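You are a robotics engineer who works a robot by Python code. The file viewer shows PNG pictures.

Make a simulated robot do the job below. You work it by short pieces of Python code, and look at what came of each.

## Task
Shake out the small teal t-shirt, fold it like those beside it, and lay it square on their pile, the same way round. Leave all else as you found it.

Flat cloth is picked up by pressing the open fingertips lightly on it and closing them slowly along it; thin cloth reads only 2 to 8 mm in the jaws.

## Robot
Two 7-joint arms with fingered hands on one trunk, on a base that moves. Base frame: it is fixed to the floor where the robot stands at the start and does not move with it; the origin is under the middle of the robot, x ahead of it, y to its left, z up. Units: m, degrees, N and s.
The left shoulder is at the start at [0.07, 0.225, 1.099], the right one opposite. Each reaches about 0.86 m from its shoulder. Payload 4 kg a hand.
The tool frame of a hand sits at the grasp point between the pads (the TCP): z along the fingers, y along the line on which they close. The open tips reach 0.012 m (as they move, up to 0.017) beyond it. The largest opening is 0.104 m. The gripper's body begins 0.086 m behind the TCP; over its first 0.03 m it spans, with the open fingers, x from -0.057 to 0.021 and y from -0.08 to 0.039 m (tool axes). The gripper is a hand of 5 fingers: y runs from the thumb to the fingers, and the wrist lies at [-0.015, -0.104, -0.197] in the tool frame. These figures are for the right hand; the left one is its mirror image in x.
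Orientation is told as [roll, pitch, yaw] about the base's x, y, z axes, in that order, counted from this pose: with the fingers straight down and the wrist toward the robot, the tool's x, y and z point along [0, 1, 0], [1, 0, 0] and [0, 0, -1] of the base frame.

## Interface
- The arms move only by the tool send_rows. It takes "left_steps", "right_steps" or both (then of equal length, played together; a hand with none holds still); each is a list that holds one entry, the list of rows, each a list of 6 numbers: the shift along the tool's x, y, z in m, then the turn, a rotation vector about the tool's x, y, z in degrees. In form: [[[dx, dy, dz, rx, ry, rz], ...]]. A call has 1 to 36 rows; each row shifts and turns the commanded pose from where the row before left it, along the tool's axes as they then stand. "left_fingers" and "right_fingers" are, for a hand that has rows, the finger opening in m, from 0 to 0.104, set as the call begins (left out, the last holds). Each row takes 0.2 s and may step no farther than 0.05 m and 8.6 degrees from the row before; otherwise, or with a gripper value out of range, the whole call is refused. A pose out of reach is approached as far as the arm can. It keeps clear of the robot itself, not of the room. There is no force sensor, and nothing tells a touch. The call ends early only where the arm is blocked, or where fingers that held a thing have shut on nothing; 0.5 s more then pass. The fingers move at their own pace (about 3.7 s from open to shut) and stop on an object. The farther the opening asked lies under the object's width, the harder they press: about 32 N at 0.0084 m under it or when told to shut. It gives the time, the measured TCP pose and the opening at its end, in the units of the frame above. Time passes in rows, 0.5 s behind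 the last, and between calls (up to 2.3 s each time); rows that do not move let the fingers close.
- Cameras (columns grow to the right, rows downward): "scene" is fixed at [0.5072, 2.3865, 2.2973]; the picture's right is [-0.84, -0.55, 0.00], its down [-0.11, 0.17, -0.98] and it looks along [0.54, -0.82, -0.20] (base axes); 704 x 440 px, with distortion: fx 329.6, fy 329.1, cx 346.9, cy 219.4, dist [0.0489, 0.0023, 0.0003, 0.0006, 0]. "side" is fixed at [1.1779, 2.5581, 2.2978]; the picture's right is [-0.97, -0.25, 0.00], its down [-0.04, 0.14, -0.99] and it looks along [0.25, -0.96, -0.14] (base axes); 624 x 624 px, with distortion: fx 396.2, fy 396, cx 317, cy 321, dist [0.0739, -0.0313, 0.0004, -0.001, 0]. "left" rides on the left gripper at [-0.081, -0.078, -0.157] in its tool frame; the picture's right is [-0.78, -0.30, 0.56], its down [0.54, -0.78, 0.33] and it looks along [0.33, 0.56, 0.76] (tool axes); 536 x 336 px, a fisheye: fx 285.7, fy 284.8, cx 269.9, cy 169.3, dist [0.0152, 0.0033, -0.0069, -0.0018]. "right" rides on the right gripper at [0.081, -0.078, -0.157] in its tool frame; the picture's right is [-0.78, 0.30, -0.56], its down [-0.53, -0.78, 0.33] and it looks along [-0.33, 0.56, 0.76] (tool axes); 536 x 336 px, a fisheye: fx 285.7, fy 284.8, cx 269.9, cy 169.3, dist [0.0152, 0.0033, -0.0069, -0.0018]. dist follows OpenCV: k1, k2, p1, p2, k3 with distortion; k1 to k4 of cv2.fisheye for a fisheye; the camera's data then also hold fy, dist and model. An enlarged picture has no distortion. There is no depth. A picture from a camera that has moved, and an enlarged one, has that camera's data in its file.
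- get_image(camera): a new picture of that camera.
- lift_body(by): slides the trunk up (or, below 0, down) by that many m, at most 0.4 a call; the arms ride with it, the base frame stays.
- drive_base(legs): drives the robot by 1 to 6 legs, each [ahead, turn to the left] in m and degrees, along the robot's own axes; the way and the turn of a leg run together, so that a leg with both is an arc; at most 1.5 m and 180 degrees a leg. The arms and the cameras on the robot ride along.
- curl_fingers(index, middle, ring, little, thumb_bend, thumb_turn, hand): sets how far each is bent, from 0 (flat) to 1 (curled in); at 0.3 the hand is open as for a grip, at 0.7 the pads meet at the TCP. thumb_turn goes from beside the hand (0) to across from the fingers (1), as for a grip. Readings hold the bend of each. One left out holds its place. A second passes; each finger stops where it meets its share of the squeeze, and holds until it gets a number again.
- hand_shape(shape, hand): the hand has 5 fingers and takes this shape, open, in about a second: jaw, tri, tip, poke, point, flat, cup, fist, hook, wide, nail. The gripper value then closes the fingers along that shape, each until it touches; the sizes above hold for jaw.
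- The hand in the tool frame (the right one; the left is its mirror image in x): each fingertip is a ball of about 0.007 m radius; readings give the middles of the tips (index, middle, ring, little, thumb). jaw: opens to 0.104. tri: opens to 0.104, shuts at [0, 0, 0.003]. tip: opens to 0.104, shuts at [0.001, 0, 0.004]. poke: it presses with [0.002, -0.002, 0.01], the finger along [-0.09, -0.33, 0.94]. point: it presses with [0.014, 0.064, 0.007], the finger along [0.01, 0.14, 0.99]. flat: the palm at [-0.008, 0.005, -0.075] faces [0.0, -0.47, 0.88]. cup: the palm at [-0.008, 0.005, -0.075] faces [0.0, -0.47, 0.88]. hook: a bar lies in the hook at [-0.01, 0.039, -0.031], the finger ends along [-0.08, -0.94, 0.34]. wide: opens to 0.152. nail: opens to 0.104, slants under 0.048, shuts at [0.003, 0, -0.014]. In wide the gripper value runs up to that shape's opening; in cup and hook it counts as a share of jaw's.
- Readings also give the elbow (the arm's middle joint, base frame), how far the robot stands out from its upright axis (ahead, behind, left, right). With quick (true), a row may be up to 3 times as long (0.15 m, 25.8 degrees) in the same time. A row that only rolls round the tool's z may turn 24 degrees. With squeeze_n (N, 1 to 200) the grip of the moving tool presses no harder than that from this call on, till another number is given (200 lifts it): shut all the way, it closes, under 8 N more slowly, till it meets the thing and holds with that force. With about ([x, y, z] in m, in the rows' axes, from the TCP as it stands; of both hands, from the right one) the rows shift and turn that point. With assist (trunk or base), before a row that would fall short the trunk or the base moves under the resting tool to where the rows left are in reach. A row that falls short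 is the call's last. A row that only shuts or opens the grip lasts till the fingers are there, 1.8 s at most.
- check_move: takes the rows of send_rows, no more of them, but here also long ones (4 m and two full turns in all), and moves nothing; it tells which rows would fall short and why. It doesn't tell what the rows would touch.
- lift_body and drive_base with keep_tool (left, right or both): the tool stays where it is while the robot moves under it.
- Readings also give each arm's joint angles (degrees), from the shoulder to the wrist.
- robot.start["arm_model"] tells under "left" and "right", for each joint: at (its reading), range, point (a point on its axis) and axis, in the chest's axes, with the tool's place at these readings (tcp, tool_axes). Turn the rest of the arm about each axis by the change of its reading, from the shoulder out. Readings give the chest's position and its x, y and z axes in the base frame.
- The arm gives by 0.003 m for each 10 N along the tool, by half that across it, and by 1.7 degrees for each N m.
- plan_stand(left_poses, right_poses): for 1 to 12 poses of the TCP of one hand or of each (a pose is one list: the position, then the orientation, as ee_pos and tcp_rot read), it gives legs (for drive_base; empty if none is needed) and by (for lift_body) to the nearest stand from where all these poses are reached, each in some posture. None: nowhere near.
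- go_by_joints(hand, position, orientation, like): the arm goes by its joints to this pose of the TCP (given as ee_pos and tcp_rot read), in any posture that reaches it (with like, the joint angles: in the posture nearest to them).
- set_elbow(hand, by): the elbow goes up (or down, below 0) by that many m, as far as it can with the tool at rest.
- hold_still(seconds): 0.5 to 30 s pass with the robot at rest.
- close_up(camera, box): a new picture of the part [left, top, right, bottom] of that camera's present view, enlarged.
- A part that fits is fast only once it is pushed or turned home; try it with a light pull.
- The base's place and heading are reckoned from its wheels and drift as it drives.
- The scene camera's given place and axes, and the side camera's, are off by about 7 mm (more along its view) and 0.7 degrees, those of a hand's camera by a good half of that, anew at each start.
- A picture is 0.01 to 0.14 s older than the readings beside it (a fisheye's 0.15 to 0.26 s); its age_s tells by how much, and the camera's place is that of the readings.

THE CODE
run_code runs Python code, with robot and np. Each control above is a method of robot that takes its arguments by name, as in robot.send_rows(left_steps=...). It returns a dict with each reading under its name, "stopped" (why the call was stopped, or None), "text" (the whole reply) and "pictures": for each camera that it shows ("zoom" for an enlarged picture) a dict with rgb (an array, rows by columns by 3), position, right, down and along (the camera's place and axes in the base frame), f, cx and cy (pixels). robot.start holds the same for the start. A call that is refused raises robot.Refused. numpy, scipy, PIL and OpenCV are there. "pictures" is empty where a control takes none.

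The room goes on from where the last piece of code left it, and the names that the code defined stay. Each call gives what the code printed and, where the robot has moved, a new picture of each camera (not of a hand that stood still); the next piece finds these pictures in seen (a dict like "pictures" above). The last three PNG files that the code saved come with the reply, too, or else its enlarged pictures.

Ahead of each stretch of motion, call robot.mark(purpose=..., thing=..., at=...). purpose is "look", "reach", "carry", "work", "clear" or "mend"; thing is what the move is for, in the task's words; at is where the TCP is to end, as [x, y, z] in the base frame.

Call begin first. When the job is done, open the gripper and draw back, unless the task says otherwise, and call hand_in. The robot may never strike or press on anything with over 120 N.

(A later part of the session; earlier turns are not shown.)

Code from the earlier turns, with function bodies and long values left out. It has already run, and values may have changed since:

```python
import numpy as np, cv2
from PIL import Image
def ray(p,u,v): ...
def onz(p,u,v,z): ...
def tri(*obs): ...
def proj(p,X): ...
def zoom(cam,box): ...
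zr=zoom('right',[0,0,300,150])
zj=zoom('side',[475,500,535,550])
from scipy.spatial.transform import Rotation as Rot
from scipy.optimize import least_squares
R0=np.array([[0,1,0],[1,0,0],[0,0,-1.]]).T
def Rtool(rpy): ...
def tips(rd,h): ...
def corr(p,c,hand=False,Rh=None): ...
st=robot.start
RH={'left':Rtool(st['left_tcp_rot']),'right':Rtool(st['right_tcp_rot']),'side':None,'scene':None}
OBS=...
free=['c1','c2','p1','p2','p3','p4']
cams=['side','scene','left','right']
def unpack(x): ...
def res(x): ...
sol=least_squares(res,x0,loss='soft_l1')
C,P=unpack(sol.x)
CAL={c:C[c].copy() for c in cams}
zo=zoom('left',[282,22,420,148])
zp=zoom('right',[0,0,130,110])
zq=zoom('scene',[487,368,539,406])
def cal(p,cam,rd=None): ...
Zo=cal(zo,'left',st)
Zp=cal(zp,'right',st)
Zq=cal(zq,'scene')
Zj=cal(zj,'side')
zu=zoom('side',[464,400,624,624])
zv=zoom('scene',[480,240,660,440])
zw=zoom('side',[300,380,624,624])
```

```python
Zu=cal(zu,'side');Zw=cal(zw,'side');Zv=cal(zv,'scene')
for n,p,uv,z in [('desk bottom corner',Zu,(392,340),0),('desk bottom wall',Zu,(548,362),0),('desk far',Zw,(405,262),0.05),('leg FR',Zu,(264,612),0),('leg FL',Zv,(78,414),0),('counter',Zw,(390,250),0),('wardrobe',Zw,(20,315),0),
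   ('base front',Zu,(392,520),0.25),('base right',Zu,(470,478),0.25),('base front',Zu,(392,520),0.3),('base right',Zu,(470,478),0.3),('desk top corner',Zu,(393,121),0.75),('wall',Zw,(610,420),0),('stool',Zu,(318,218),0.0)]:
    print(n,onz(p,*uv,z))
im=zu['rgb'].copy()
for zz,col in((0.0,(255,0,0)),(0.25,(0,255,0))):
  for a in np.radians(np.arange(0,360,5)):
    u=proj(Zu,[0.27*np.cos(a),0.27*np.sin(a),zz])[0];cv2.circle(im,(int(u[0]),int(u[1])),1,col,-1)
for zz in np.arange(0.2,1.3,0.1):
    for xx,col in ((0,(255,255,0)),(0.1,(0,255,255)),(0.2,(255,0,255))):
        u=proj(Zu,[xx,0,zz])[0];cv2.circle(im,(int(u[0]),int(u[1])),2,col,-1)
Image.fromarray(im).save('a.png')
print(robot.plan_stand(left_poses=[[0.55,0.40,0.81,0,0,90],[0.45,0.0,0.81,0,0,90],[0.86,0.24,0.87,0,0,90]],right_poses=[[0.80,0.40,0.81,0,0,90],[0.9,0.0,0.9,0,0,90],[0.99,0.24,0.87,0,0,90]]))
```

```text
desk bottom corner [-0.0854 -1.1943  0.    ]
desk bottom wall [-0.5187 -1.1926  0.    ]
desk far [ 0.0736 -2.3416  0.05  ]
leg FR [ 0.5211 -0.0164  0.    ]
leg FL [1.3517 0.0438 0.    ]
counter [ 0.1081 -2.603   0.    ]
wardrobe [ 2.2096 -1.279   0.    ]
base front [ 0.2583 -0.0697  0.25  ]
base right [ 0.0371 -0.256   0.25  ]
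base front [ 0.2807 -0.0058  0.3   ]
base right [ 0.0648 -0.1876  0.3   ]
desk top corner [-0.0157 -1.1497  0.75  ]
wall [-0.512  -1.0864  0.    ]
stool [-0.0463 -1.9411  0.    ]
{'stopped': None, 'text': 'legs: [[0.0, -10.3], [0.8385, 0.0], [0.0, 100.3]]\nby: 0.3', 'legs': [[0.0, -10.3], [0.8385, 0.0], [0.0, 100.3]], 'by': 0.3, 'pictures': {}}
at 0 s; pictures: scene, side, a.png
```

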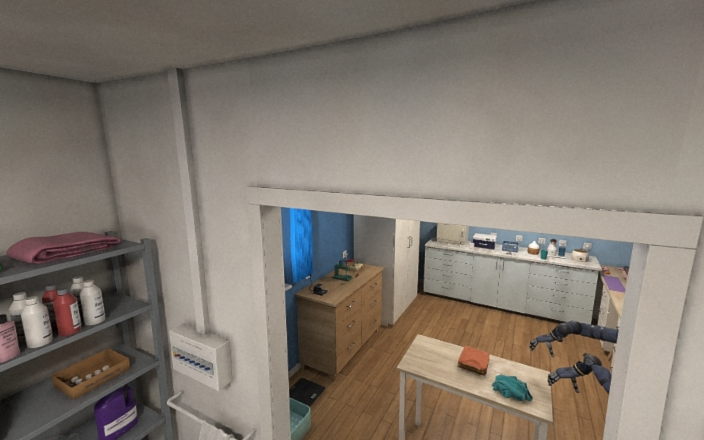

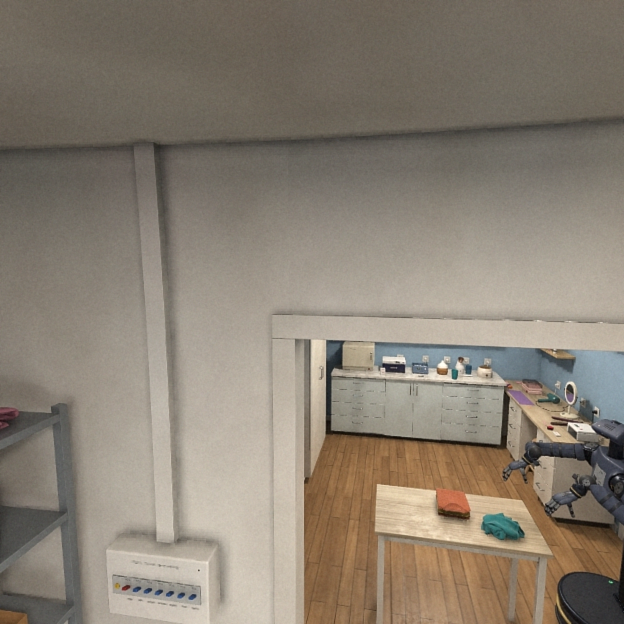

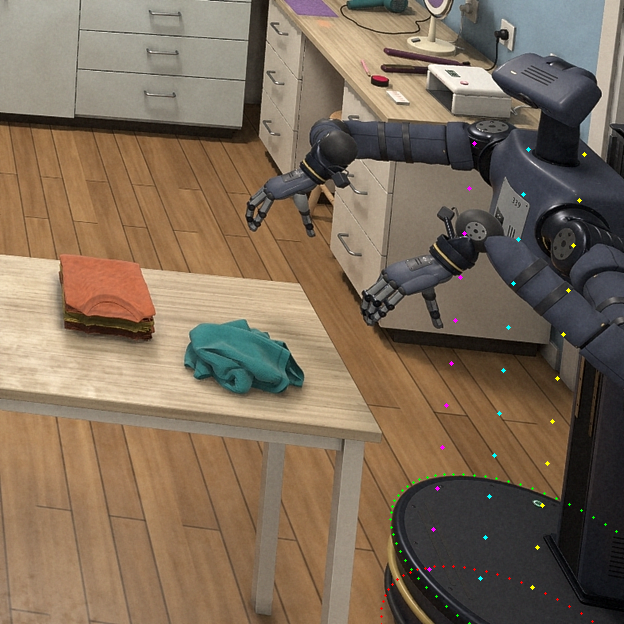

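```python
AM=robot.start['arm_model']
def fk(h,q):
    m=AM[h];Rm=np.eye(3);t=np.zeros(3);pts=[];axs=[]
    for i in range(7):
        a=np.array(m['axis'][i]);a=a/np.linalg.norm(a);p=np.array(m['point'][i])
        pts.append(Rm@p+t);axs.append(Rm@a)
        Ri=Rot.from_rotvec(a*np.radians(q[i]-m['at'][i])).as_matrix()
        t=Rm@(p-Ri@p)+t;Rm=Rm@Ri
    return Rm@np.array(m['tcp'])+t, Rm@np.array(m['tool_axes']).T, np.array(pts),np.array(axs)
def ik(h,p,R,base,zc,q0=None,n=6):
    Rb=Rot.from_euler('z',base[2],degrees=True).as_matrix()
    pc=Rb.T@(np.array(p)-[base[0],base[1],zc]);Rc=Rb.T@R
    rg=np.array(AM[h]['range']);mid=rg.mean(1);half=(rg[:,1]-rg[:,0])/2
    def f(q):
        a,b,_,_=fk(h,q)
        return np.r_[(a-pc)*100,Rot.from_matrix(b@Rc.T).as_rotvec()*20,0.08*((q-mid)/half)**3]
    best=None;rs=np.random.RandomState(0)
    for k in range(n):
        q=np.array(q0 if q0 is not None else AM[h]['at'],float) if k==0 else mid+half*rs.uniform(-.7,.7,7)
        s=least_squares(f,np.clip(q,rg[:,0]+1,rg[:,1]-1),bounds=(rg[:,0],rg[:,1]),max_nfev=60)
        if best is None or s.cost<best.cost*0.7:best=s
    q=best.x;e=np.linalg.norm(best.fun[:6])
    return q,e,float(np.min(np.minimum(q-rg[:,0],rg[:,1]-q))),Rb@fk(h,q)[2][3]+[base[0],base[1],zc]
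TA=0.0699;TO=np.array([0.4899,-0.0671,0]);TRm=Rot.from_euler('z',TA).as_matrix()
def T2B(u,v,z): return TO+TRm@np.array([u,v,z])
def B2T(p): return (np.array(p)-TO)@TRm
for n in free: print(n,B2T(P[n]))
b=T2B(0.2,-0.30,0);base=(b[0],b[1],94)
for zc in(1.2,1.3):
  print('zc',zc)
  for h,u,v,z,yaw in [('right',0.14,0.27,0.81,184),('right',0.28,0.25,1.35,94),('left',0.06,0.25,1.35,94),('right',0.28,0.04,0.81,94),('left',0.06,0.04,0.81,94),('right',0.31,0.43,0.81,184),('right',0.31,0.43,0.81,94),('right',0.03,0.43,0.81,184),('left',0.03,0.43,0.81,4),('left',0.0,0.12,0.81,4),('right',0.35,0.12,0.81,184),('left',0.31,0.43,0.81,4)]:
    q,e,m,el=ik(h,T2B(u,v,z),Rtool([0,0,yaw]),base,zc,n=1)
    print(h,u,v,z,yaw,np.round(q),round(e,2),round(m),np.round(B2T(el),2))
```

```text
c1 [0.4018 0.2957 0.8531]
c2 [0.501  0.2929 0.8537]
p1 [0.3629 0.085  0.8589]
p2 [0.533  0.0794 0.8594]
p3 [0.3617 0.2726 0.8587]
p4 [0.5395 0.2673 0.8585]
zc 1.2
right 0.14 0.27 0.81 184 [  94.   -2. -147.   62. -164.  -30. -100.] 1.48 0 [0.41 0.1  1.21]
right 0.28 0.25 1.35 94 [ 131.   23.  -88.   76.  -87.   95. -126.] 0.0 20 [0.53 0.   1.41]
left 0.06 0.25 1.35 94 [133.  31. -91.  80.  95. -93.  49.] 0.0 22 [-0.18 -0.02  1.4 ]
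right 0.28 0.04 0.81 94 [  78.   25. -127.  134. -161.   91.  -54.] 0.0 3 [0.55 0.07 1.13]
left 0.06 0.04 0.81 94 [ -4.  34. -41. 139.  -7. -88.  51.] 0.0 5 [-0.2  -0.24  0.92]
right 0.31 0.43 0.81 184 [  76.    4. -147.   10. -164.  -63. -108.] 5.16 0 [0.44 0.09 1.1 ]
right 0.31 0.43 0.81 94 [  77.   14. -104.   50. -122.   43. -123.] 0.0 37 [0.49 0.08 1.12]
right 0.03 0.43 0.81 184 [  76.  -18. -147.   14. -164.  -39.  -97.] 9.12 0 [0.32 0.07 1.11]
left 0.03 0.43 0.81 4 [  72.    7.  -63.    7.  101.  -70. -101.] 4.24 5 [-0.05  0.09  1.11]
left 0.0 0.12 0.81 4 [ 28.  54. -45. 105.  88. -67. -59.] 0.0 39 [-0.28 -0.12  1.03]
right 0.35 0.12 0.81 184 [ 102.   41. -147.  116. -124.    6. -172.] 3.71 0 [0.63 0.02 1.24]
left 0.31 0.43 0.81 4 [ 71. -16. -69.   7. 100. -51. -83.] 6.9 5 [0.08 0.07 1.1 ]
zc 1.3
right 0.14 0.27 0.81 184 [  78.   -4. -147.   45. -164.  -32. -107.] 1.8 0 [0.39 0.09 1.21]
right 0.28 0.25 1.35 94 [ 122.   29.  -89.   93.  -94.   89. -115.] 0.0 26 [0.57 0.02 1.46]
left 0.06 0.25 1.35 94 [125.  38. -92.  97.  88. -87.  59.] 0.0 28 [-0.21 -0.    1.45]
right 0.28 0.04 0.81 94 [  78.    9. -147.  119. -164.   79.  -34.] 0.14 0 [0.46 0.09 1.22]
left 0.06 0.04 0.81 94 [ -6.  36. -49. 122. -13. -70.  61.] 0.0 22 [-0.21 -0.24  1.03]
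right 0.31 0.43 0.81 184 [  68.    2. -147.    9. -164.  -52. -114.] 6.98 0 [0.43 0.07 1.16]
right 0.31 0.43 0.81 94 [  65.    1. -103.   22. -116.   30. -137.] 0.0 20 [0.41 0.07 1.15]
right 0.03 0.43 0.81 184 [  67.  -18. -147.   11. -164.  -31. -104.] 11.56 0 [0.31 0.05 1.16]
left 0.03 0.43 0.81 4 [  63.    6.  -52.    7.   92.  -59. -106.] 6.71 5 [-0.04  0.07  1.16]
left 0.0 0.12 0.81 4 [ 24.  47. -50.  92.  85. -60. -70.] 0.0 52 [-0.26 -0.12  1.09]
right 0.35 0.12 0.81 184 [  87.   34. -147.   94. -164.  -12. -136.] 1.19 0 [0.6  0.05 1.27]
left 0.31 0.43 0.81 4 [ 64. -15. -89.   7. 121. -39. -90.] 9.59 5 [0.08 0.05 1.16]
at 0 s; pictures: none, as the robot has not moved
```

```python
def RT(yaw,lean_fwd=0,lean_side=0):
    # yaw in table frame (90 = facing +v). lean_fwd: fingers swing toward +v ; lean_side: fingers swing toward +u
    return TRm@Rot.from_euler('x',lean_fwd,degrees=True).as_matrix()@Rot.from_euler('y',-lean_side,degrees=True).as_matrix()@Rtool([0,0,yaw])
def rpy(R): return Rot.from_matrix(R@R0.T).as_euler('xyz',degrees=True)
b=T2B(0.2,-0.27,0);base=(b[0],b[1],94)
QR=[20,60,20,110,-76,-80,-36];QL=[20,60,-20,110,76,-80,36]
for zc in(1.25,):
  for h,u,v,z,yaw,lf in [('right',0.14,0.27,0.81,180,20),('right',0.28,0.25,1.35,90,0),('right',0.28,0.25,1.35,90,45),('left',0.06,0.25,1.35,90,45),('right',0.28,0.04,0.81,90,0),('left',0.06,0.04,0.81,90,0),('right',0.31,0.43,0.81,180,25),('right',0.31,0.43,0.81,90,0),('right',0.03,0.43,0.81,160,25),('left',0.03,0.43,0.81,0,25),('left',0.0,0.12,0.81,0,0),('right',0.0,0.12,0.81,160,0),('right',0.35,0.12,0.81,180,0),('left',0.35,0.12,0.81,20,0),('right',0.52,0.27,0.87,90,0),('left',0.38,0.27,0.87,90,0)]:
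    out=[]
    for q0 in ([QR,AM['right']['at']] if h=='right' else [QL]):
        q,e,m,el=ik(h,T2B(u,v,z),RT(yaw,lf),base,zc,q0=q0,n=1)
        print(h,u,v,z,yaw,lf,np.round(q),round(e,2),round(m),np.round(B2T(el),2))
```

```text
right 0.14 0.27 0.81 180 20 [  88.    6. -136.   79. -138.    5. -151.] 0.0 11 [0.44 0.13 1.22]
right 0.14 0.27 0.81 180 20 [  88.    6. -136.   79. -138.    5. -151.] 0.0 11 [0.44 0.13 1.22]
right 0.28 0.25 1.35 90 0 [128.  28. -86.  92.  91. -94.  64.] 0.0 21 [0.56 0.04 1.43]
right 0.28 0.25 1.35 90 0 [ 134.   28.  -94.   92.  -84.   89. -117.] 0.0 26 [0.56 0.02 1.46]
right 0.28 0.25 1.35 90 45 [  86.   24.  -49.  128.   20. -111.   59.] 0.0 4 [0.54 0.11 1.24]
right 0.28 0.25 1.35 90 45 [ 130.   36.  -95.  128. -135.   88.  -86.] 0.0 16 [0.6  0.01 1.43]
left 0.06 0.25 1.35 90 45 [103.  46. -65. 132.  37. -96.  73.] 0.0 12 [-0.25  0.04  1.31]
right 0.28 0.04 0.81 90 0 [-16.  18. -43. 130. -25. -80.  45.] 0.0 14 [ 0.52 -0.27  0.94]
right 0.28 0.04 0.81 90 0 [  78.   14. -141.  130. -164.   89.  -38.] 0.0 0 [0.49 0.11 1.17]
left 0.06 0.04 0.81 90 0 [ -9.  38. -48. 134. -15. -79.  60.] 0.0 10 [-0.22 -0.23  0.98]
right 0.31 0.43 0.81 180 25 [ 52.  12. -43.  40.  77. -54. -99.] 0.0 35 [0.48 0.06 1.06]
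right 0.31 0.43 0.81 180 25 [  81.   10. -146.   40. -160.  -32. -133.] 0.0 1 [0.47 0.12 1.18]
right 0.31 0.43 0.81 90 0 [ 47.   9. -46.  54.  16. -56.  36.] 0.0 32 [0.46 0.05 1.04]
right 0.31 0.43 0.81 90 0 [  68.   16.  -96.   54. -136.   44. -119.] 0.0 28 [0.5  0.1  1.13]
right 0.03 0.43 0.81 160 25 [ 61. -23. -72.   7.  91. -19. -72.] 1.73 0 [0.28 0.06 1.11]
right 0.03 0.43 0.81 160 25 [  68.  -22. -147.   14. -164.  -11. -101.] 2.07 0 [0.29 0.07 1.12]
left 0.03 0.43 0.81 0 25 [  57.   21.  -61.   38.  100.  -50. -105.] 0.0 36 [-0.13  0.07  1.09]
left 0.0 0.12 0.81 0 0 [ 26.  56. -52. 105.  87. -57. -62.] 0.0 39 [-0.29 -0.1   1.08]
right 0.0 0.12 0.81 160 0 [ 41.  -0. -78.  84.  34. -57.   9.] 0.0 23 [0.4  0.02 1.  ]
right 0.0 0.12 0.81 160 0 [  68.   -3. -111.   84. -135.   38. -140.] 0.0 20 [0.39 0.1  1.12]
right 0.35 0.12 0.81 180 0 [ 93. -23. 147. 108. -69. -79. 172.] 3.18 0 [0.31 0.11 1.25]
right 0.35 0.12 0.81 180 0 [  94.   40. -147.  112. -129.    3. -172.] 2.3 0 [0.63 0.06 1.25]
left 0.35 0.12 0.81 20 0 [ 41.   8. -79.  93.  36. -56.  10.] 0.0 31 [-0.05  0.02  1.01]
right 0.52 0.27 0.87 90 0 [ 12.  37. -12. 105.  28. -71.  19.] 0.0 39 [ 0.62 -0.12  1.  ]
right 0.52 0.27 0.87 90 0 [  58.   65.  -83.  105. -142.   48. -121.] 0.0 22 [ 0.72 -0.07  1.17]
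left 0.38 0.27 0.87 90 0 [ 62. -13. -87.  64.  24. -79.  82.] 0.0 10 [0.07 0.08 1.1 ]
at 0 s; pictures: none, as the robot has not moved
```

```python
print(base)
h0=np.radians(-56);h1=np.radians(94)
A=np.array([[np.cos(h0),np.sin(h1)-np.sin(h0)],[np.sin(h0),-(np.cos(h1)-np.cos(h0))]])
d,r=np.linalg.solve(A,np.array(base[:2])-[0.001,0.001]);print(d,r)
ts=np.linspace(h0,h1,30);c0=d*np.array([np.cos(h0),np.sin(h0)])
path=c0+r*np.stack([np.sin(ts)-np.sin(h0),-(np.cos(ts)-np.cos(h0))],1)
print(np.min(np.linalg.norm(path-[0.521,-0.02],axis=1)))
robot.mark(purpose='reach',thing='small teal t-shirt',at=[0.62,0.21,0.95])
rd=robot.lift_body(by=0.17)
rd=robot.drive_base(legs=[[0,-56.1],[float(d),0],[float(r*(h1-h0)),150]])
print(rd['text'])
```

```text
(np.float64(0.7082692327197984), np.float64(-0.3224720388009747), 94)
0.555025184732744 0.21729044976871537
0.35607794847763685
clock: 14.4
left_ee_pos: [0.3039, 0.0503, 1.1751]
left_tcp_rot: [0.0, 0.0, 96.7]
left_finger_gap: 0.1036
left_shape: jaw
left_bend: [0.3, 0.3, 0.3, 0.3, 0.3, 0.97]
left_fingertips: [[-0.0061, 0.0587, 0.0032], [0.0107, 0.0595, 0.0041], [0.0278, 0.0594, -0.0002], [0.0426, 0.0573, -0.019], [-0.0001, -0.0594, 0.0022]]
left_joint angles: [20.8, 79.9, 7.4, 128.5, 76.7, -89.1, 36.6]
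left_elbow: [0.158, -0.288, 1.223]
right_ee_pos: [0.6854, 0.2114, 1.1131]
right_tcp_rot: [0.0, 0.1, 96.5]
right_finger_gap: 0.1037
right_shape: jaw
right_bend: [0.3, 0.3, 0.3, 0.3, 0.3, 0.97]
right_fingertips: [[0.0062, 0.0583, 0.0033], [-0.0116, 0.059, 0.0038], [-0.0279, 0.0591, -0.0004], [-0.0436, 0.0577, -0.0191], [0.0001, -0.059, 0.0019]]
right_joint angles: [77.3, 21.9, -67.6, 107.0, -134.0, 101.0, -108.8]
right_elbow: [1.004, 0.079, 1.207]
trunk travel left (down, up): [-0.763, 0.177]
robot x, y, heading: [0.7171, -0.3346, 96.5]
stands out: [0.62, 0.27, 0.62, 0.4]
chest position: [0.7165, -0.3325, 1.2682]
chest axes: [[-0.1125, 0.9936, -0.0007], [-0.9936, -0.1125, -0.0004], [-0.0005, 0.0006, 1.0]]
cut short: leg 3
at 14 s; pictures: scene, right, left, side
```

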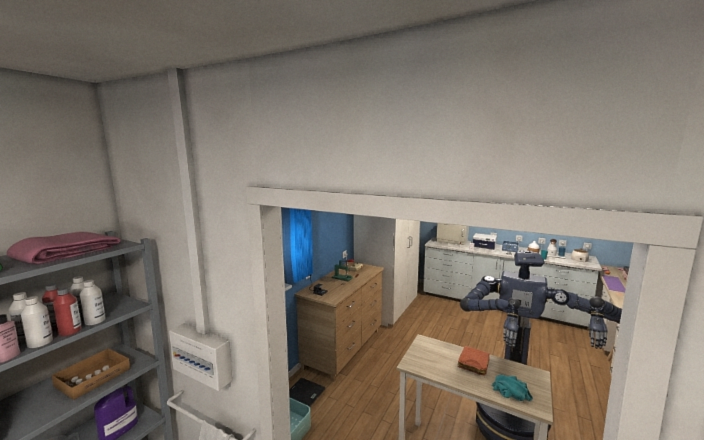

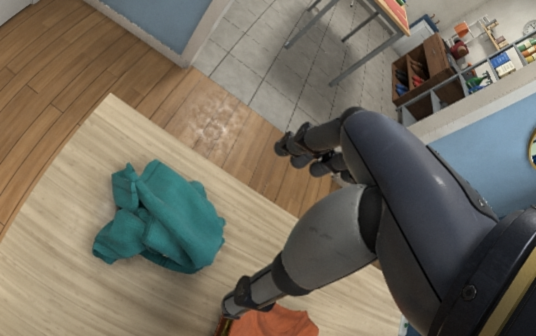

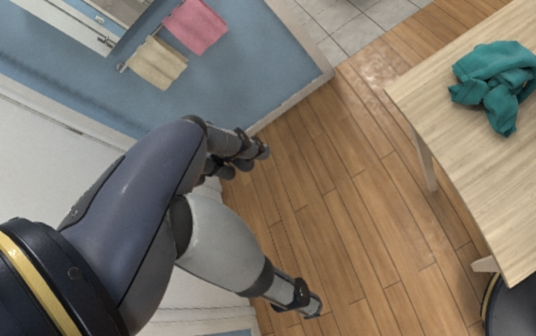

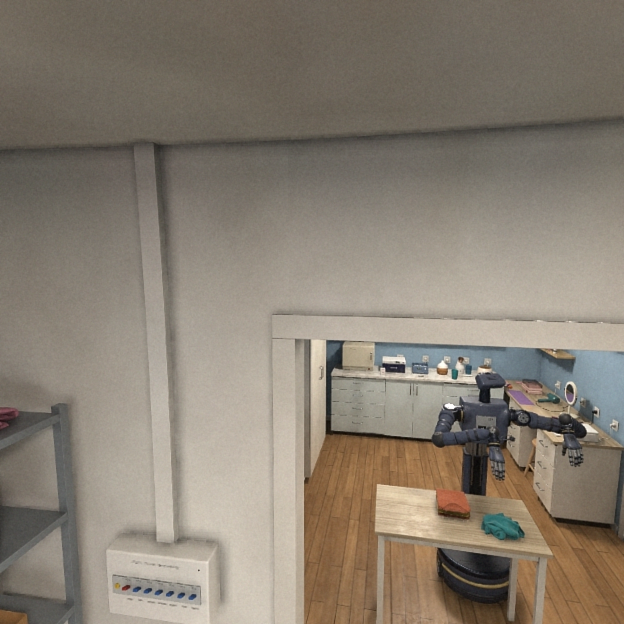

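```python
print(rd['stopped'])
rd1=rd;S1=dict(seen)
def overlay(p,pts,sc=1,col=(255,0,0)):
    im=cv2.resize(p['rgb'],None,fx=sc,fy=sc,interpolation=cv2.INTER_CUBIC).copy()
    for u in proj(p,pts):
        if abs(u).max()<5000: cv2.drawMarker(im,(int(round((u[0]+.5)*sc-.5)),int(round((u[1]+.5)*sc-.5))),col,cv2.MARKER_CROSS,9,1)
    return im
z1r=zoom('right',[75,80,245,285]); z1l=zoom('left',[375,10,536,160]); z1l2=zoom('left',[470,250,536,310]); z1s=zoom('side',[470,410,600,500])
KP=np.array([P[n] for n in['FL','NL','NR','FR']+free]+[[0.5999,0.2812,0.8708],[0.5729,0.3231,0.8085]])
Image.fromarray(overlay(cal(z1r,'right',rd1),KP)).save('a.png')
Image.fromarray(np.hstack([overlay(cal(z1l,'left',rd1),KP),overlay(cal(z1l2,'left',rd1),KP)])).save('b.png')
Image.fromarray(overlay(cal(z1s,'side'),np.r_[tips(rd1,'left'),tips(rd1,'right')])).save('c.png')
```

```text
None
at 14 s; pictures: a.png, b.png, c.png
```

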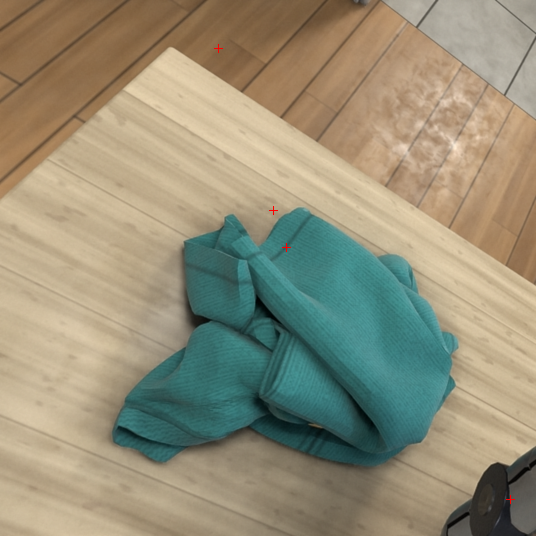

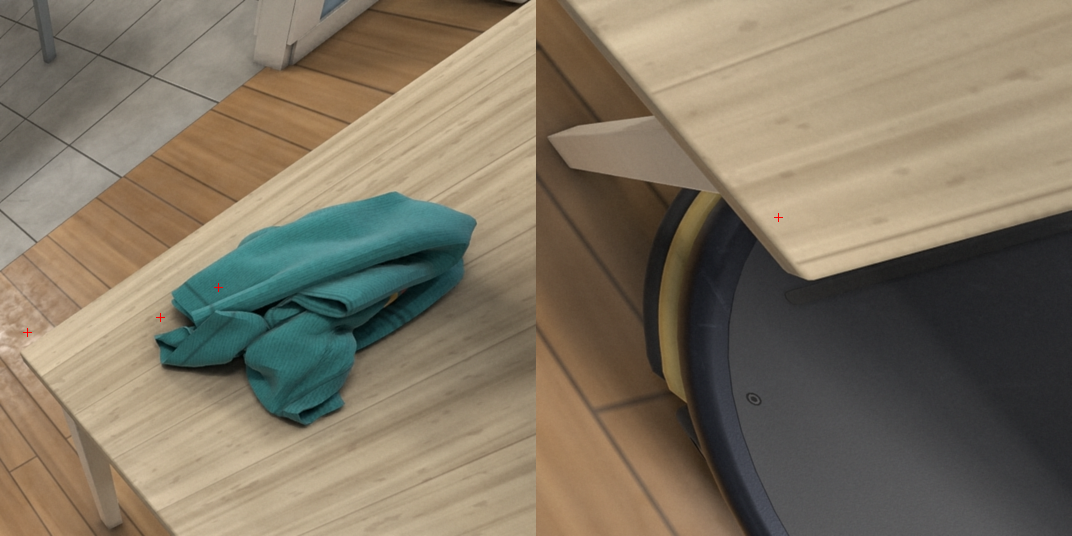

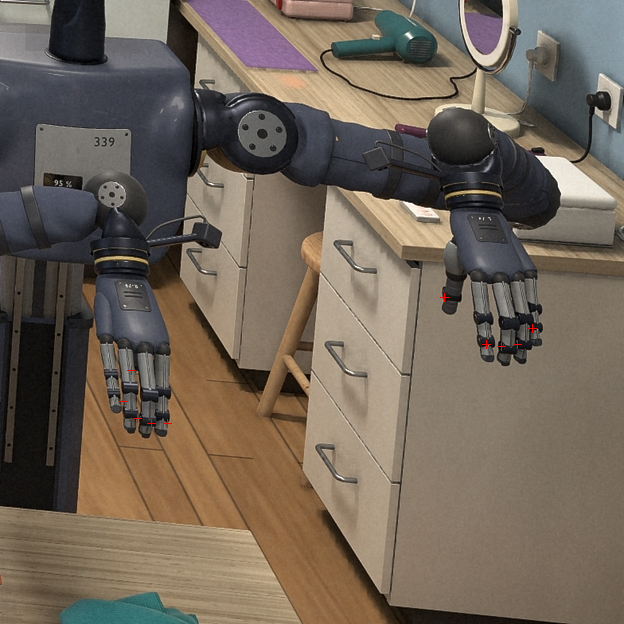

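```python
def Dm(dv):
    Rm=Rot.from_euler('z',dv[2]).as_matrix();c=np.array([0.7171,-0.3346,0]);return Rm,c-Rm@c+np.array([dv[0],dv[1],0])
def mv(p,Rm,t):
    q=dict(p)
    for k in('right','down','along'):q[k]=Rm@np.array(p[k])
    q['position']=Rm@np.array(p['position'])+t;return q
RH1={h:Rtool(rd1[h+'_tcp_rot']) for h in('left','right')}
OBS0=OBS+[('left',zo,(205,328),'B'),('right',zp,(55,150),'B'),('left',zo,(198,497),'H'),('scene',zq,(541,376),'H'),('side',zj,(501,441),'H'),('scene',zq,(501,204),'B'),('side',zj,(436,273),'B')]
OBS1=[('right',z1r,(172,46),'NR'),('right',z1r,(243,260),'B'),('right',z1r,(184,241),'H'),('left',z1l,(21,355),'NR'),('left',z1l,(155,337),'H'),('left',z1l,(214,310),'B'),('left',z1l2,(272,277),'FR'),
 ('side',z1s,(487,356),'li1'),('side',z1s,(163,431),'ri1'),('side',z1s,(146,433),'rm1'),('side',z1s,(505,360),'lm1')]
free=['c1','c2','p1','p2','p3','p4','B','H']
TL1=tips(rd1,'left');TR1=tips(rd1,'right')
def res2(x):
    C,P=unpack(x);Rm,t=Dm(x[-3:]);r=[]
    P.update({'li1':Rm@TL1[0]+t,'lm1':Rm@TL1[1]+t,'ri1':Rm@TR1[0]+t,'rm1':Rm@TR1[1]+t})
    for k,ob in enumerate((OBS0,OBS1)):
      for c,p,uv,n in ob:
        if RH[c] is None:q=corr(p,C[c])
        elif k==0:q=corr(p,C[c],Rh=RH[c])
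        else:q=mv(corr(p,C[c],Rh=RH1[c]),Rm,t)
        e=(proj(q,P[n])[0]-uv);d=np.linalg.norm(P[n]-q['position'])
        r+=list(e/p['f']*d/0.002)
    for c in cams:
        s=(0.7,0.008) if RH[c] is None else (0.4,0.004)
        r+=list(C[c][:3]/np.radians(s[0]))+list(C[c][3:]/s[1])
    return np.array(r)
sol2=least_squares(res2,np.r_[sol.x,[0.5999,0.2812,0.8708,0.5729,0.3231,0.8085],0,0,0],loss='soft_l1');C,P=unpack(sol2.x)
for c in cams:print(c,np.degrees(C[c][:3]),C[c][3:])
for n in P:print(n,P[n])
print(sol2.x[24:30],sol2.x[-3:],np.degrees(sol2.x[-1]));print(np.round(sol2.fun[:2*len(OBS0+OBS1)].reshape(-1,2).T,1))
```

```text
side [ 0.5145  0.1643 -0.5473] [ 0.0051 -0.0015  0.0169]
scene [ 0.5932 -0.1274  0.1271] [-0.0011 -0.0034 -0.0009]
left [-0.0551  0.3489  0.1799] [ 0.0006 -0.0017 -0.0014]
right [ 0.1226 -0.3449 -0.0367] [-0.0044  0.0006  0.0033]
FL [ 1.3973 -0.0078  0.7976]
NL [1.3644 0.4706 0.7976]
NR [0.456  0.4082 0.7976]
FR [ 0.4889 -0.0702  0.7976]
rt [ 0.4854 -0.0304  0.9414]
lt [0.3674 0.3669 1.0032]
ri [ 0.6027 -0.0243  0.94  ]
c1 [0.8708 0.2523 0.8512]
c2 [0.9703 0.2563 0.8519]
p1 [0.8465 0.0392 0.8571]
p2 [1.0171 0.0455 0.8578]
p3 [0.8324 0.226  0.8568]
p4 [1.0106 0.2333 0.8569]
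B [0.6002 0.278  0.8692]
H [0.5724 0.3194 0.8063]
[0.9266 0.2002 0.7976 0.0687 0.9105 0.4795] [-0.008   0.0159 -0.0305] -1.7488651439652165
[[-0.5 -0.2 -0.7 -0.2  0.8  0.1  0.4 -0.3  0.3 -1.3  1.3 -1.5 -0.   0.1  0.7  0.5 -0.2 -0.2 -0.2 -0.9  0.   0.1 -0.4 -0.1  0.  -0.3 -0.1  0.3 -0.4
   0.4  0.  -0.4  0.3 -0.7  0.4 -0.4  0.1  0.5 -0.1  0.1  0.8 -0.6 -0.   0.6 -0.2  0.6  0.4  0.1 -0.5 -0.1 19.8  0.3  0.4  0.2 -0.1  1.2 -1.1 -0.7
  -0.2]
 [-0.   0.4  0.1 -1.1  0.9  1.4  0.  -0.2 -0.7  0.4  0.6 -0.4 -0.1  0.1  1.2  0.2 -1.1  0.3 -0.  -0.5  1.7  0.   0.8  0.3 -0.3 -0.4 -0.7 -0.6  0.1
   0.  -0.1 -0.4 -0.1  0.1  0.1 -0.2  0.   0.8  0.4 -0.2 -0.3 -0.9 -0.1 -0.4  0.1 -0.2  0.1  0.5  1.8  0.1 -8.8 -1.9  1.4  0.2  0.4  0.3 -0.1 -1.8
  -1. ]]
at 14 s; pictures: none, as the robot has not moved
```

```python
OBS1[2]=('right',z1r,(231,214),'H')
sol2=least_squares(res2,sol2.x,loss='soft_l1');C,P=unpack(sol2.x)
print(sol2.x[24:30],sol2.x[-3:],np.abs(sol2.fun[:2*len(OBS0+OBS1)]).max())
CAL={c:C[c].copy() for c in cams};ZT=sol2.x[26]
TA=sol2.x[27];TO=np.r_[P['FR'][:2],0];TRm=Rot.from_euler('z',TA).as_matrix()
W2T=(TRm.T,-TRm.T@TO)
Rm,t=Dm(sol2.x[-3:]);O2T=(TRm.T@Rm,TRm.T@(t-TO))
def o2t(p): return np.array(p)@O2T[0].T+O2T[1]
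def t2o(p): return (np.array(p)-O2T[1])@O2T[0]
def RT(yaw,lean_fwd=0,lean_side=0):
    return Rot.from_euler('x',lean_fwd,degrees=True).as_matrix()@Rot.from_euler('y',-lean_side,degrees=True).as_matrix()@Rtool([0,0,yaw])
def calT(p,cam,rd_=None):
    if cam in('side','scene'): return mv(corr(p,CAL[cam]),*W2T)
    rd_=rd_ or RD
    return mv(corr(p,CAL[cam],Rh=Rtool(rd_[cam+'_tcp_rot'])),*O2T)
def calT0(p,cam): return mv(cal(p,cam,st),*W2T)
RD=rd1
def Z(cam,box): return calT(zoom(cam,box),cam)
def pose(h,rd_=None):
    rd_=rd_ or RD
    return o2t(rd_[h+'_ee_pos']),O2T[0]@Rtool(rd_[h+'_tcp_rot'])
PT={n:B2T(P[n]) for n in P}
for n in PT:print(n,PT[n])
print(ZT,o2t([0.7171,-0.3346,0]),96.5+np.degrees(np.arctan2(O2T[0][1,0],O2T[0][0,0])))
a1=Z('right',[85,155,185,275]);a2=Z('left',[440,50,536,145])
```

```text
[0.9266 0.1999 0.7975 0.0687 0.9108 0.4795] [-0.0082  0.0149 -0.0306] 1.9305409584776854
FL [0.9108 0.     0.7975]
NL [0.9108 0.4795 0.7975]
NR [-0.      0.4795  0.7975]
FR [0.     0.     0.7975]
rt [-0.0006  0.0403  0.9414]
lt [-0.091   0.4447  1.0032]
ri [0.1169 0.0383 0.94  ]
c1 [0.4033 0.2956 0.851 ]
c2 [0.503  0.2927 0.8517]
p1 [0.3644 0.0842 0.8568]
p2 [0.5352 0.0788 0.8574]
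p3 [0.3632 0.2723 0.8569]
p4 [0.5416 0.267  0.8566]
B [0.1349 0.3398 0.869 ]
H [0.1101 0.3845 0.8074]
0.7974632425623608 [ 0.2025 -0.2637  0.    ] 90.80902080872875
at 14 s; pictures: 036_zoom.png, 037_zoom.png
```

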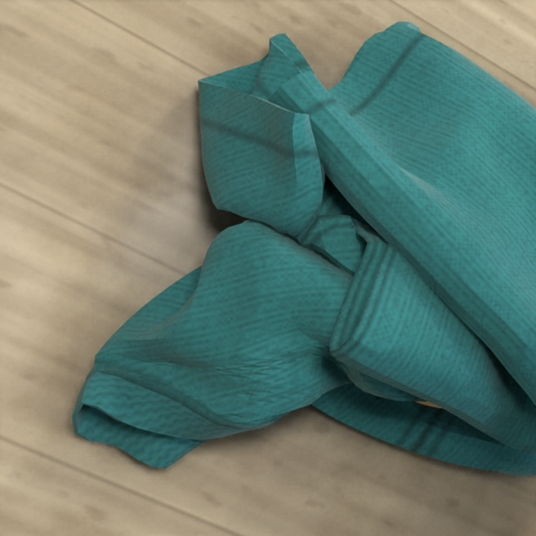

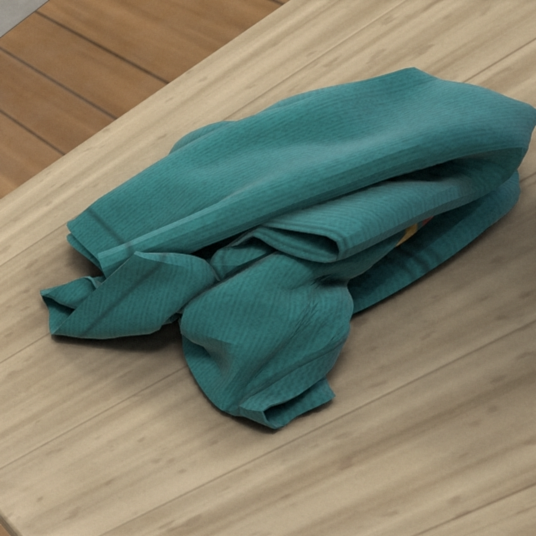

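```python
for uv in[(75,430),(100,355),(150,305),(200,268),(160,468)]: print(uv,onz(a1,*uv,ZT+0.008))
print('corner',tri((a1,75,430),(a2,275,430)),tri((a1,160,468),(a2,335,398)),'hump',tri((a1,245,222),(a2,195,305)),tri((a1,245,222),(calT0(zp,'right'),225,265)))
print('loop',tri((a1,332,350),(a2,345,252)),'print',tri((a1,430,403),(a2,405,237)),'dbl',tri((a1,415,450),(a2,420,275)))
bt=o2t([0.7171,-0.3346,0]);baseT=(bt[0],bt[1],90.81)
for yaw in(160,175,190):
    print(yaw,ik('right',[0.14,0.27,0.81],RT(yaw,10),baseT,1.268,q0=[40,20,-40,80,70,-55,-60],n=1))
```

```text
(75, 430) [0.1356 0.226  0.8055]
(100, 355) [0.1275 0.2497 0.8055]
(150, 305) [0.1307 0.271  0.8055]
(200, 268) [0.137  0.2898 0.8055]
(160, 468) [0.1656 0.2255 0.8055]
corner (array([0.1358, 0.2255, 0.8046]), [0.0005258497875386591, 0.0005258497875385577]) (array([0.1655, 0.2254, 0.8067]), [3.2093230737692e-05, 3.209323073773531e-05]) hump (array([0.1417, 0.3009, 0.8468]), [0.0015835542473085183, 0.0015835542473086953]) (array([0.1415, 0.3016, 0.848 ]), [0.000628424048303175, 0.000628424048303301])
loop (array([0.1878, 0.2721, 0.8731]), [0.0006996125101086603, 0.0006996125101085228]) print (array([0.2323, 0.2781, 0.8334]), [0.00017582796303995847, 0.00017582796303990646]) dbl (array([0.2423, 0.2667, 0.7991]), [0.0010593968779799862, 0.001059396877979903])
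160 (array([ 37.4892,  13.1165, -59.9341,  79.1287,  43.6311, -49.0071, -22.7236]), np.float64(0.0009254514398608256), 36.11649305487588, array([0.4818, 0.016 , 1.016 ]))
175 (array([ 43.2559,  12.8595, -63.9828,  73.3438,  60.0264, -50.902 , -42.8821]), np.float64(0.000823774675647547), 35.85953975299245, array([0.4793, 0.0396, 1.0369]))
190 (array([ 47.4816,  10.2886, -65.6633,  66.0488,  71.7373, -56.9101, -62.5823]), np.float64(0.0007915924471150904), 33.28857705704813, array([0.4642, 0.0571, 1.0525]))
at 14 s; pictures: none, as the robot has not moved
```

```python
from scipy.spatial.transform import Slerp, RotationSpline
from scipy.interpolate import CubicSpline, PchipInterpolator
CMD={}
def sync(h=None):
    for k in([h] if h else['left','right']): CMD[k]=pose(k)
def brief(r):
    s='t=%.1f stopped=%s '%(r['clock'],r['stopped'])
    for h in('left','right'):
        p,R=pose(h,r);s+='\n %s p=%s rpy=%s gap=%.4f q=%s'%(h,p,np.round(rpy(R),1),r[h+'_finger_gap'],np.round(r[h+'_joint angles']))
        if h in CMD:s+=' err=%s'%(p-CMD[h][0])
    extra=[l for l in r['text'].split('\n') if not l.split(':')[0] in r and 'pictures' not in l]
    print(s,'\n chest z',r['chest position'][2],extra,{k:r[k] for k in r if k not in robot.start})
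def mark(purpose,thing,p): robot.mark(purpose=purpose,thing=thing,at=[float(x) for x in t2o(p)])
def gbj(h,p,R,like):
    global RD
    RD=robot.go_by_joints(hand=h,position=t2o(p).tolist(),orientation=rpy(O2T[0].T@R).tolist(),like=like);CMD[h]=(np.array(p,float),R);brief(RD)
def rows_from(start,poses):
    p,R=start;out=[]
    for q,Q in poses:
        out.append([float(x) for x in np.r_[R.T@(q-p),np.degrees(Rot.from_matrix(R.T@Q).as_rotvec())]]);p,R=q,Q
    return out
def plan(wl=None,wr=None,v=0.035,w=6.5,n=None,ease=True):
    # waypoints (p,R) for each hand; smooth path through them, sampled together
    W={h:[CMD[h]]+[(np.array(p,float),R) for p,R in x] for h,x in(('left',wl),('right',wr)) if x}
    m=len(next(iter(W.values())));seg=np.zeros(m-1)
    for h in W:
        assert len(W[h])==m
        for i in range(m-1):
            seg[i]=max(seg[i],np.linalg.norm(W[h][i+1][0]-W[h][i][0])/v,np.degrees(Rot.from_matrix(W[h][i][1].T@W[h][i+1][1]).magnitude())/w,1e-3)
    T=np.r_[0,np.cumsum(seg)]
    N=n or max(1,int(np.ceil(T[-1]+(1.5 if ease and T[-1]>1 else 0))))
    while True:
        if ease and N>=4:
            s=np.ones(N);s[0]=s[-1]=0.35;s[1]=min(s[1],0.8);s[-2]=min(s[-2],0.8)
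        else:s=np.ones(N)
        ts=np.minimum(np.cumsum(s)/s.sum()*T[-1],T[-1]);out={}
        for h in W:
            pp=PchipInterpolator(T,np.array([a for a,_ in W[h]]))(ts);RR=Slerp(T,Rot.from_matrix([b for _,b in W[h]]))(ts).as_matrix()
            out[h]=list(zip(pp,RR))
        rr=np.concatenate([rows_from(CMD[h],out[h]) for h in out])
        if np.linalg.norm(rr[:,:3],axis=1).max()<=0.0495 and np.linalg.norm(rr[:,3:],axis=1).max()<=8.5:return out
        N+=1
def check(pl):
    N=len(next(iter(pl.values())));k=int(np.ceil(N/36));idx=sorted(set(list(range(k-1,N,k))+[N-1]))[-36:]
    r=robot.check_move(**{h+'_steps':[rows_from(CMD[h],[pl[h][i] for i in idx])] for h in pl});print('check',N,r['text'])
def play(pl,lf=None,rf=None,quiet=False,**kw):
    global RD
    N=len(next(iter(pl.values())))
    for i in range(0,N,36):
        a={h+'_steps':[rows_from(CMD[h],pl[h][i:i+36])] for h in pl}
        if i==0 and lf is not None:a['left_fingers']=lf
        if i==0 and rf is not None:a['right_fingers']=rf
        RD=robot.send_rows(**a,**kw)
        for h in pl:CMD[h]=pl[h][i:i+36][-1]
        bad=RD['stopped'] or any(np.linalg.norm(pose(h)[0]-CMD[h][0])>0.012 for h in pl)
        if bad: brief(RD);raise RuntimeError('stopped or short')
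    if not quiet:brief(RD)
def still(hs,n): return {h:[CMD[h]]*n for h in hs}
sync()
mark('reach','small teal t-shirt',[0.137,0.268,0.81])
gbj('right',[0.137,0.268,0.94],RT(167,5),[42,14,-60,78,55,-52,-35])
```

```text
t=19.4 stopped=None 
 left p=[-0.1702  0.1594  1.1754] rpy=[ 0.  0. 91.] gap=0.1036 q=[ 21.  80.   7. 128.  77. -89.  37.] err=[ 0.0002 -0.0008  0.0003]
 right p=[0.1367 0.2679 0.9398] rpy=[ -4.8  -1.  167.1] gap=0.1037 q=[ 49.  14. -56.  88.  57. -69. -22.] err=[-0.0003 -0.0001 -0.0002] 
 chest z 1.2679 [] {}
at 19 s; pictures: scene, right, side
```

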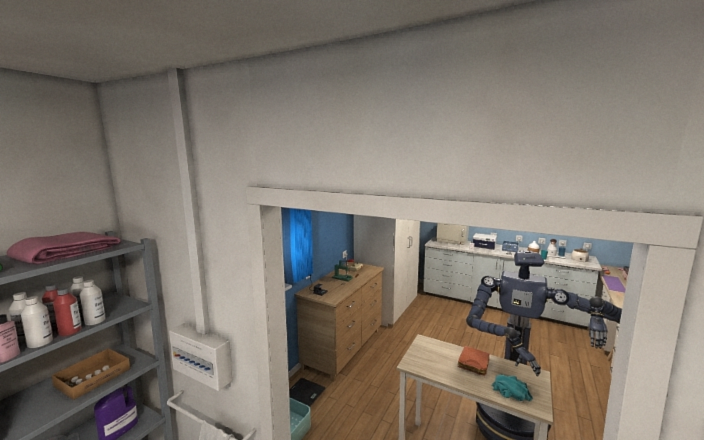

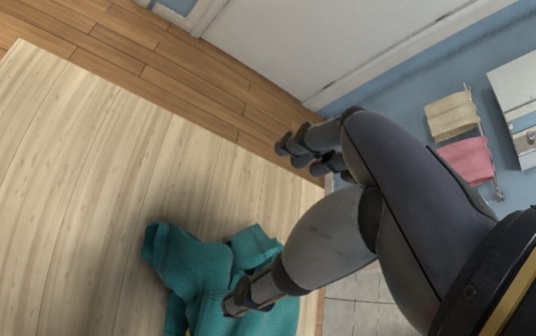

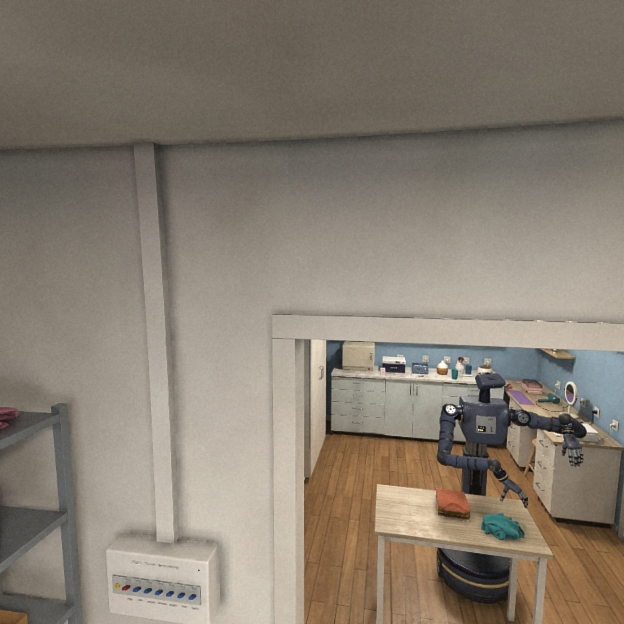

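```python
a3=Z('right',[125,195,295,336])
Image.fromarray(overlay(a3,[[0.1358,0.2255,0.8046],[0.1655,0.2254,0.8067],[0.137,0.268,0.80],[0.168,0.261,0.80],[0.106,0.275,0.80]])).save('a.png')
print(len(RD['right_fingertips']))
```

```text
5
at 19 s; pictures: a.png
```

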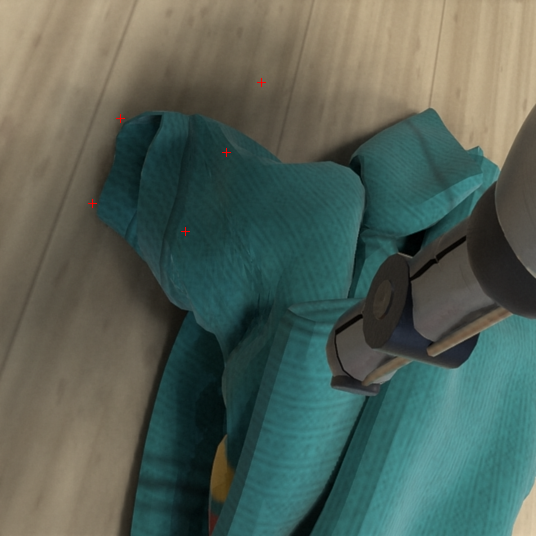

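```python
R=RT(167,5)
play(plan(wr=[([0.139,0.273,0.86],R),([0.139,0.273,0.8125],R)],v=0.013),rf=0.05)
print(RD['right_fingertips'])
a4=Z('right',[170,120,380,300])
play(still(['right'],10),rf=0.0)
print(RD['right_fingertips'],RD['right_bend'])
a5=Z('right',[170,120,380,300]);a6=Z('side',[475,490,535,550])
```

```text
t=22.1 stopped=None 
 left p=[-0.1702  0.1578  1.176 ] rpy=[ 0.  -0.1 90.9] gap=0.1036 q=[ 21.  80.   7. 128.  77. -89.  37.] err=[ 0.0003 -0.0024  0.0009]
 right p=[0.1383 0.2729 0.8177] rpy=[ -5.1  -0.9 167.1] gap=0.0499 q=[ 42.  11. -59.  73.  56. -54. -35.] err=[-0.0007 -0.0001  0.0052] 
 chest z 1.2681 [] {"right joints allow a turn about the tool's z of": [80.0, -60.0]}
[[0.0055, 0.032, 0.0044], [-0.0113, 0.0323, 0.0031], [-0.0273, 0.0334, 0.0], [-0.0426, 0.0344, -0.0121], [-0.0015, -0.0331, 0.0025]]
t=26.9 stopped=None 
 left p=[-0.1699  0.1585  1.1759] rpy=[ 0.  -0.1 90.9] gap=0.1036 q=[ 21.  80.   7. 128.  77. -89.  37.] err=[ 0.0005 -0.0018  0.0008]
 right p=[0.1391 0.2731 0.8165] rpy=[ -5.1  -1.  167.2] gap=0.0000 q=[ 42.  11. -59.  73.  56. -54. -35.] err=[0.0001 0.0001 0.004 ] 
 chest z 1.2679 [] {"right joints allow a turn about the tool's z of": [80.0, -60.0]}
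[[0.0066, -0.002, 0.0021], [-0.0122, -0.0011, 0.0027], [-0.0269, -0.0001, 0.0012], [-0.043, 0.0016, -0.0117], [-0.0006, -0.0168, 0.0013]] [0.71, 0.72, 0.71, 0.72, 0.62, 1.0]
at 27 s; pictures: scene, right, side, 042_zoom.png, 044_zoom.png, 045_zoom.png
```

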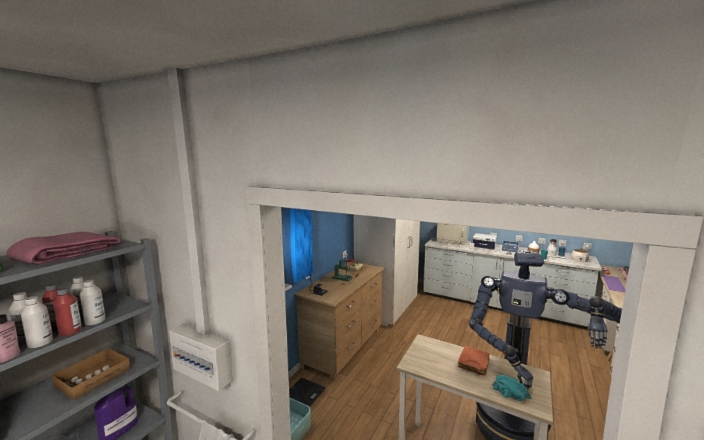

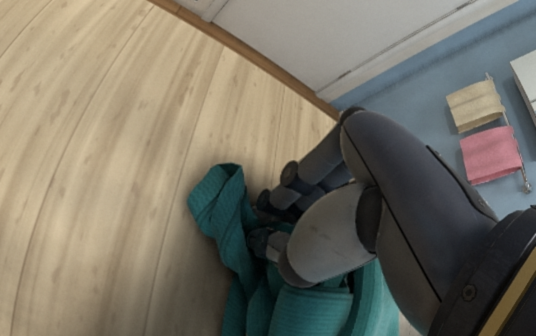

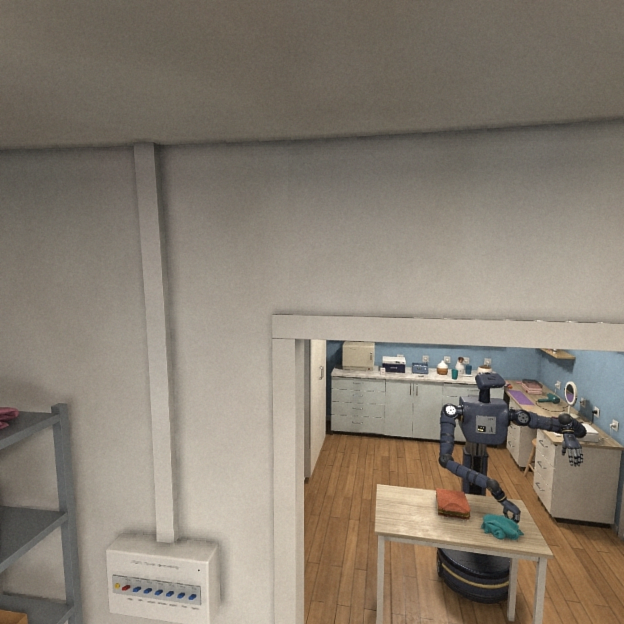

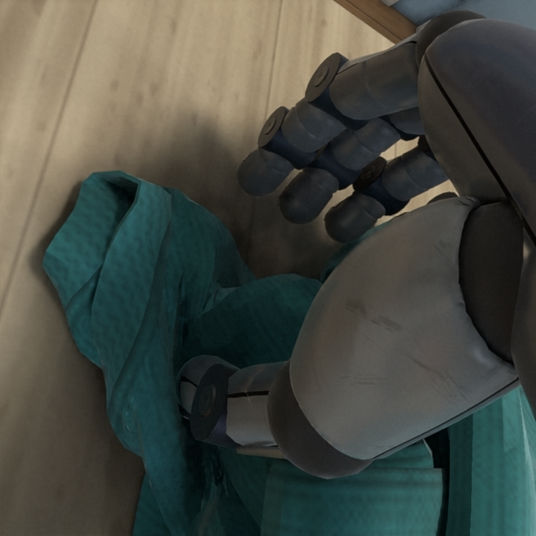

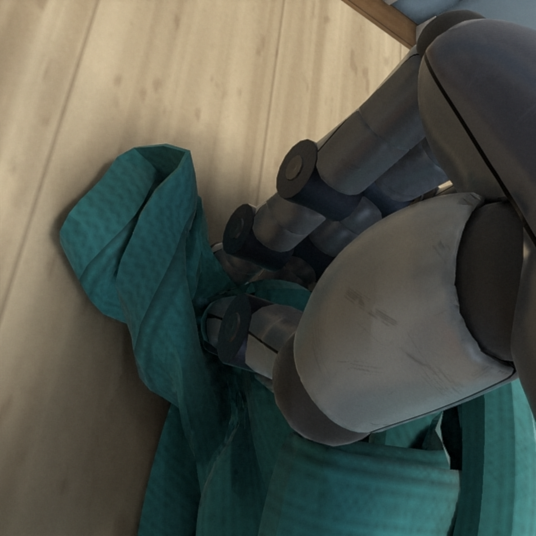

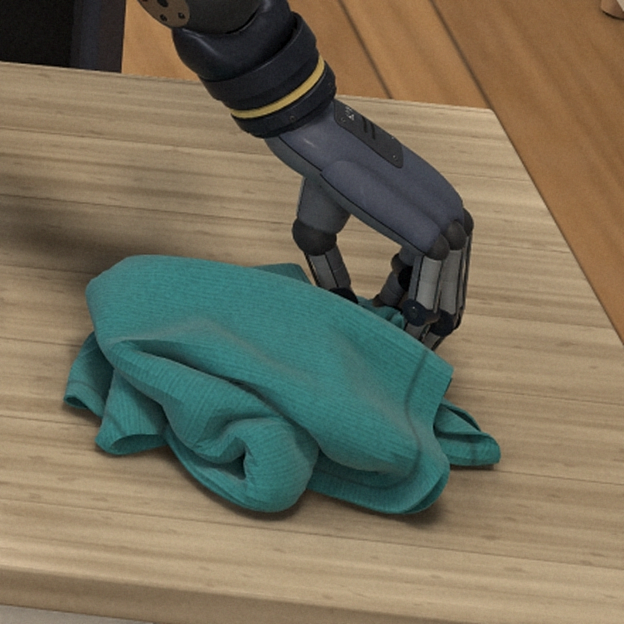

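```python
mark('carry','small teal t-shirt',[0.22,0.22,1.33])
play(plan(wr=[([0.142,0.27,0.90],RT(165,5))],v=0.02))
print(RD['right_fingertips'],RD['right_bend'])
a5=Z('right',[150,120,380,336]);a6=Z('side',[470,480,540,550])
```

```text
t=28.6 stopped=None 
 left p=[-0.1703  0.1595  1.1754] rpy=[ 0.   0.  90.9] gap=0.1036 q=[ 21.  80.   7. 128.  77. -89.  37.] err=[ 0.0001 -0.0007  0.0003]
 right p=[0.1416 0.2708 0.9001] rpy=[ -4.9  -1.3 165. ] gap=0.0000 q=[ 45.  14. -56.  86.  54. -64. -24.] err=[-0.0004  0.0008  0.0001] 
 chest z 1.2678 [] {"right joints allow a turn about the tool's z of": [100.0, -100.0]}
[[0.0063, -0.0017, 0.0032], [-0.0117, -0.0006, 0.005], [-0.0269, -0.0001, 0.0012], [-0.043, 0.0016, -0.0117], [-0.0011, -0.0143, 0.0021]] [0.71, 0.72, 0.72, 0.72, 0.62, 1.0]
at 29 s; pictures: scene, right, side, 048_zoom.png, 049_zoom.png
```

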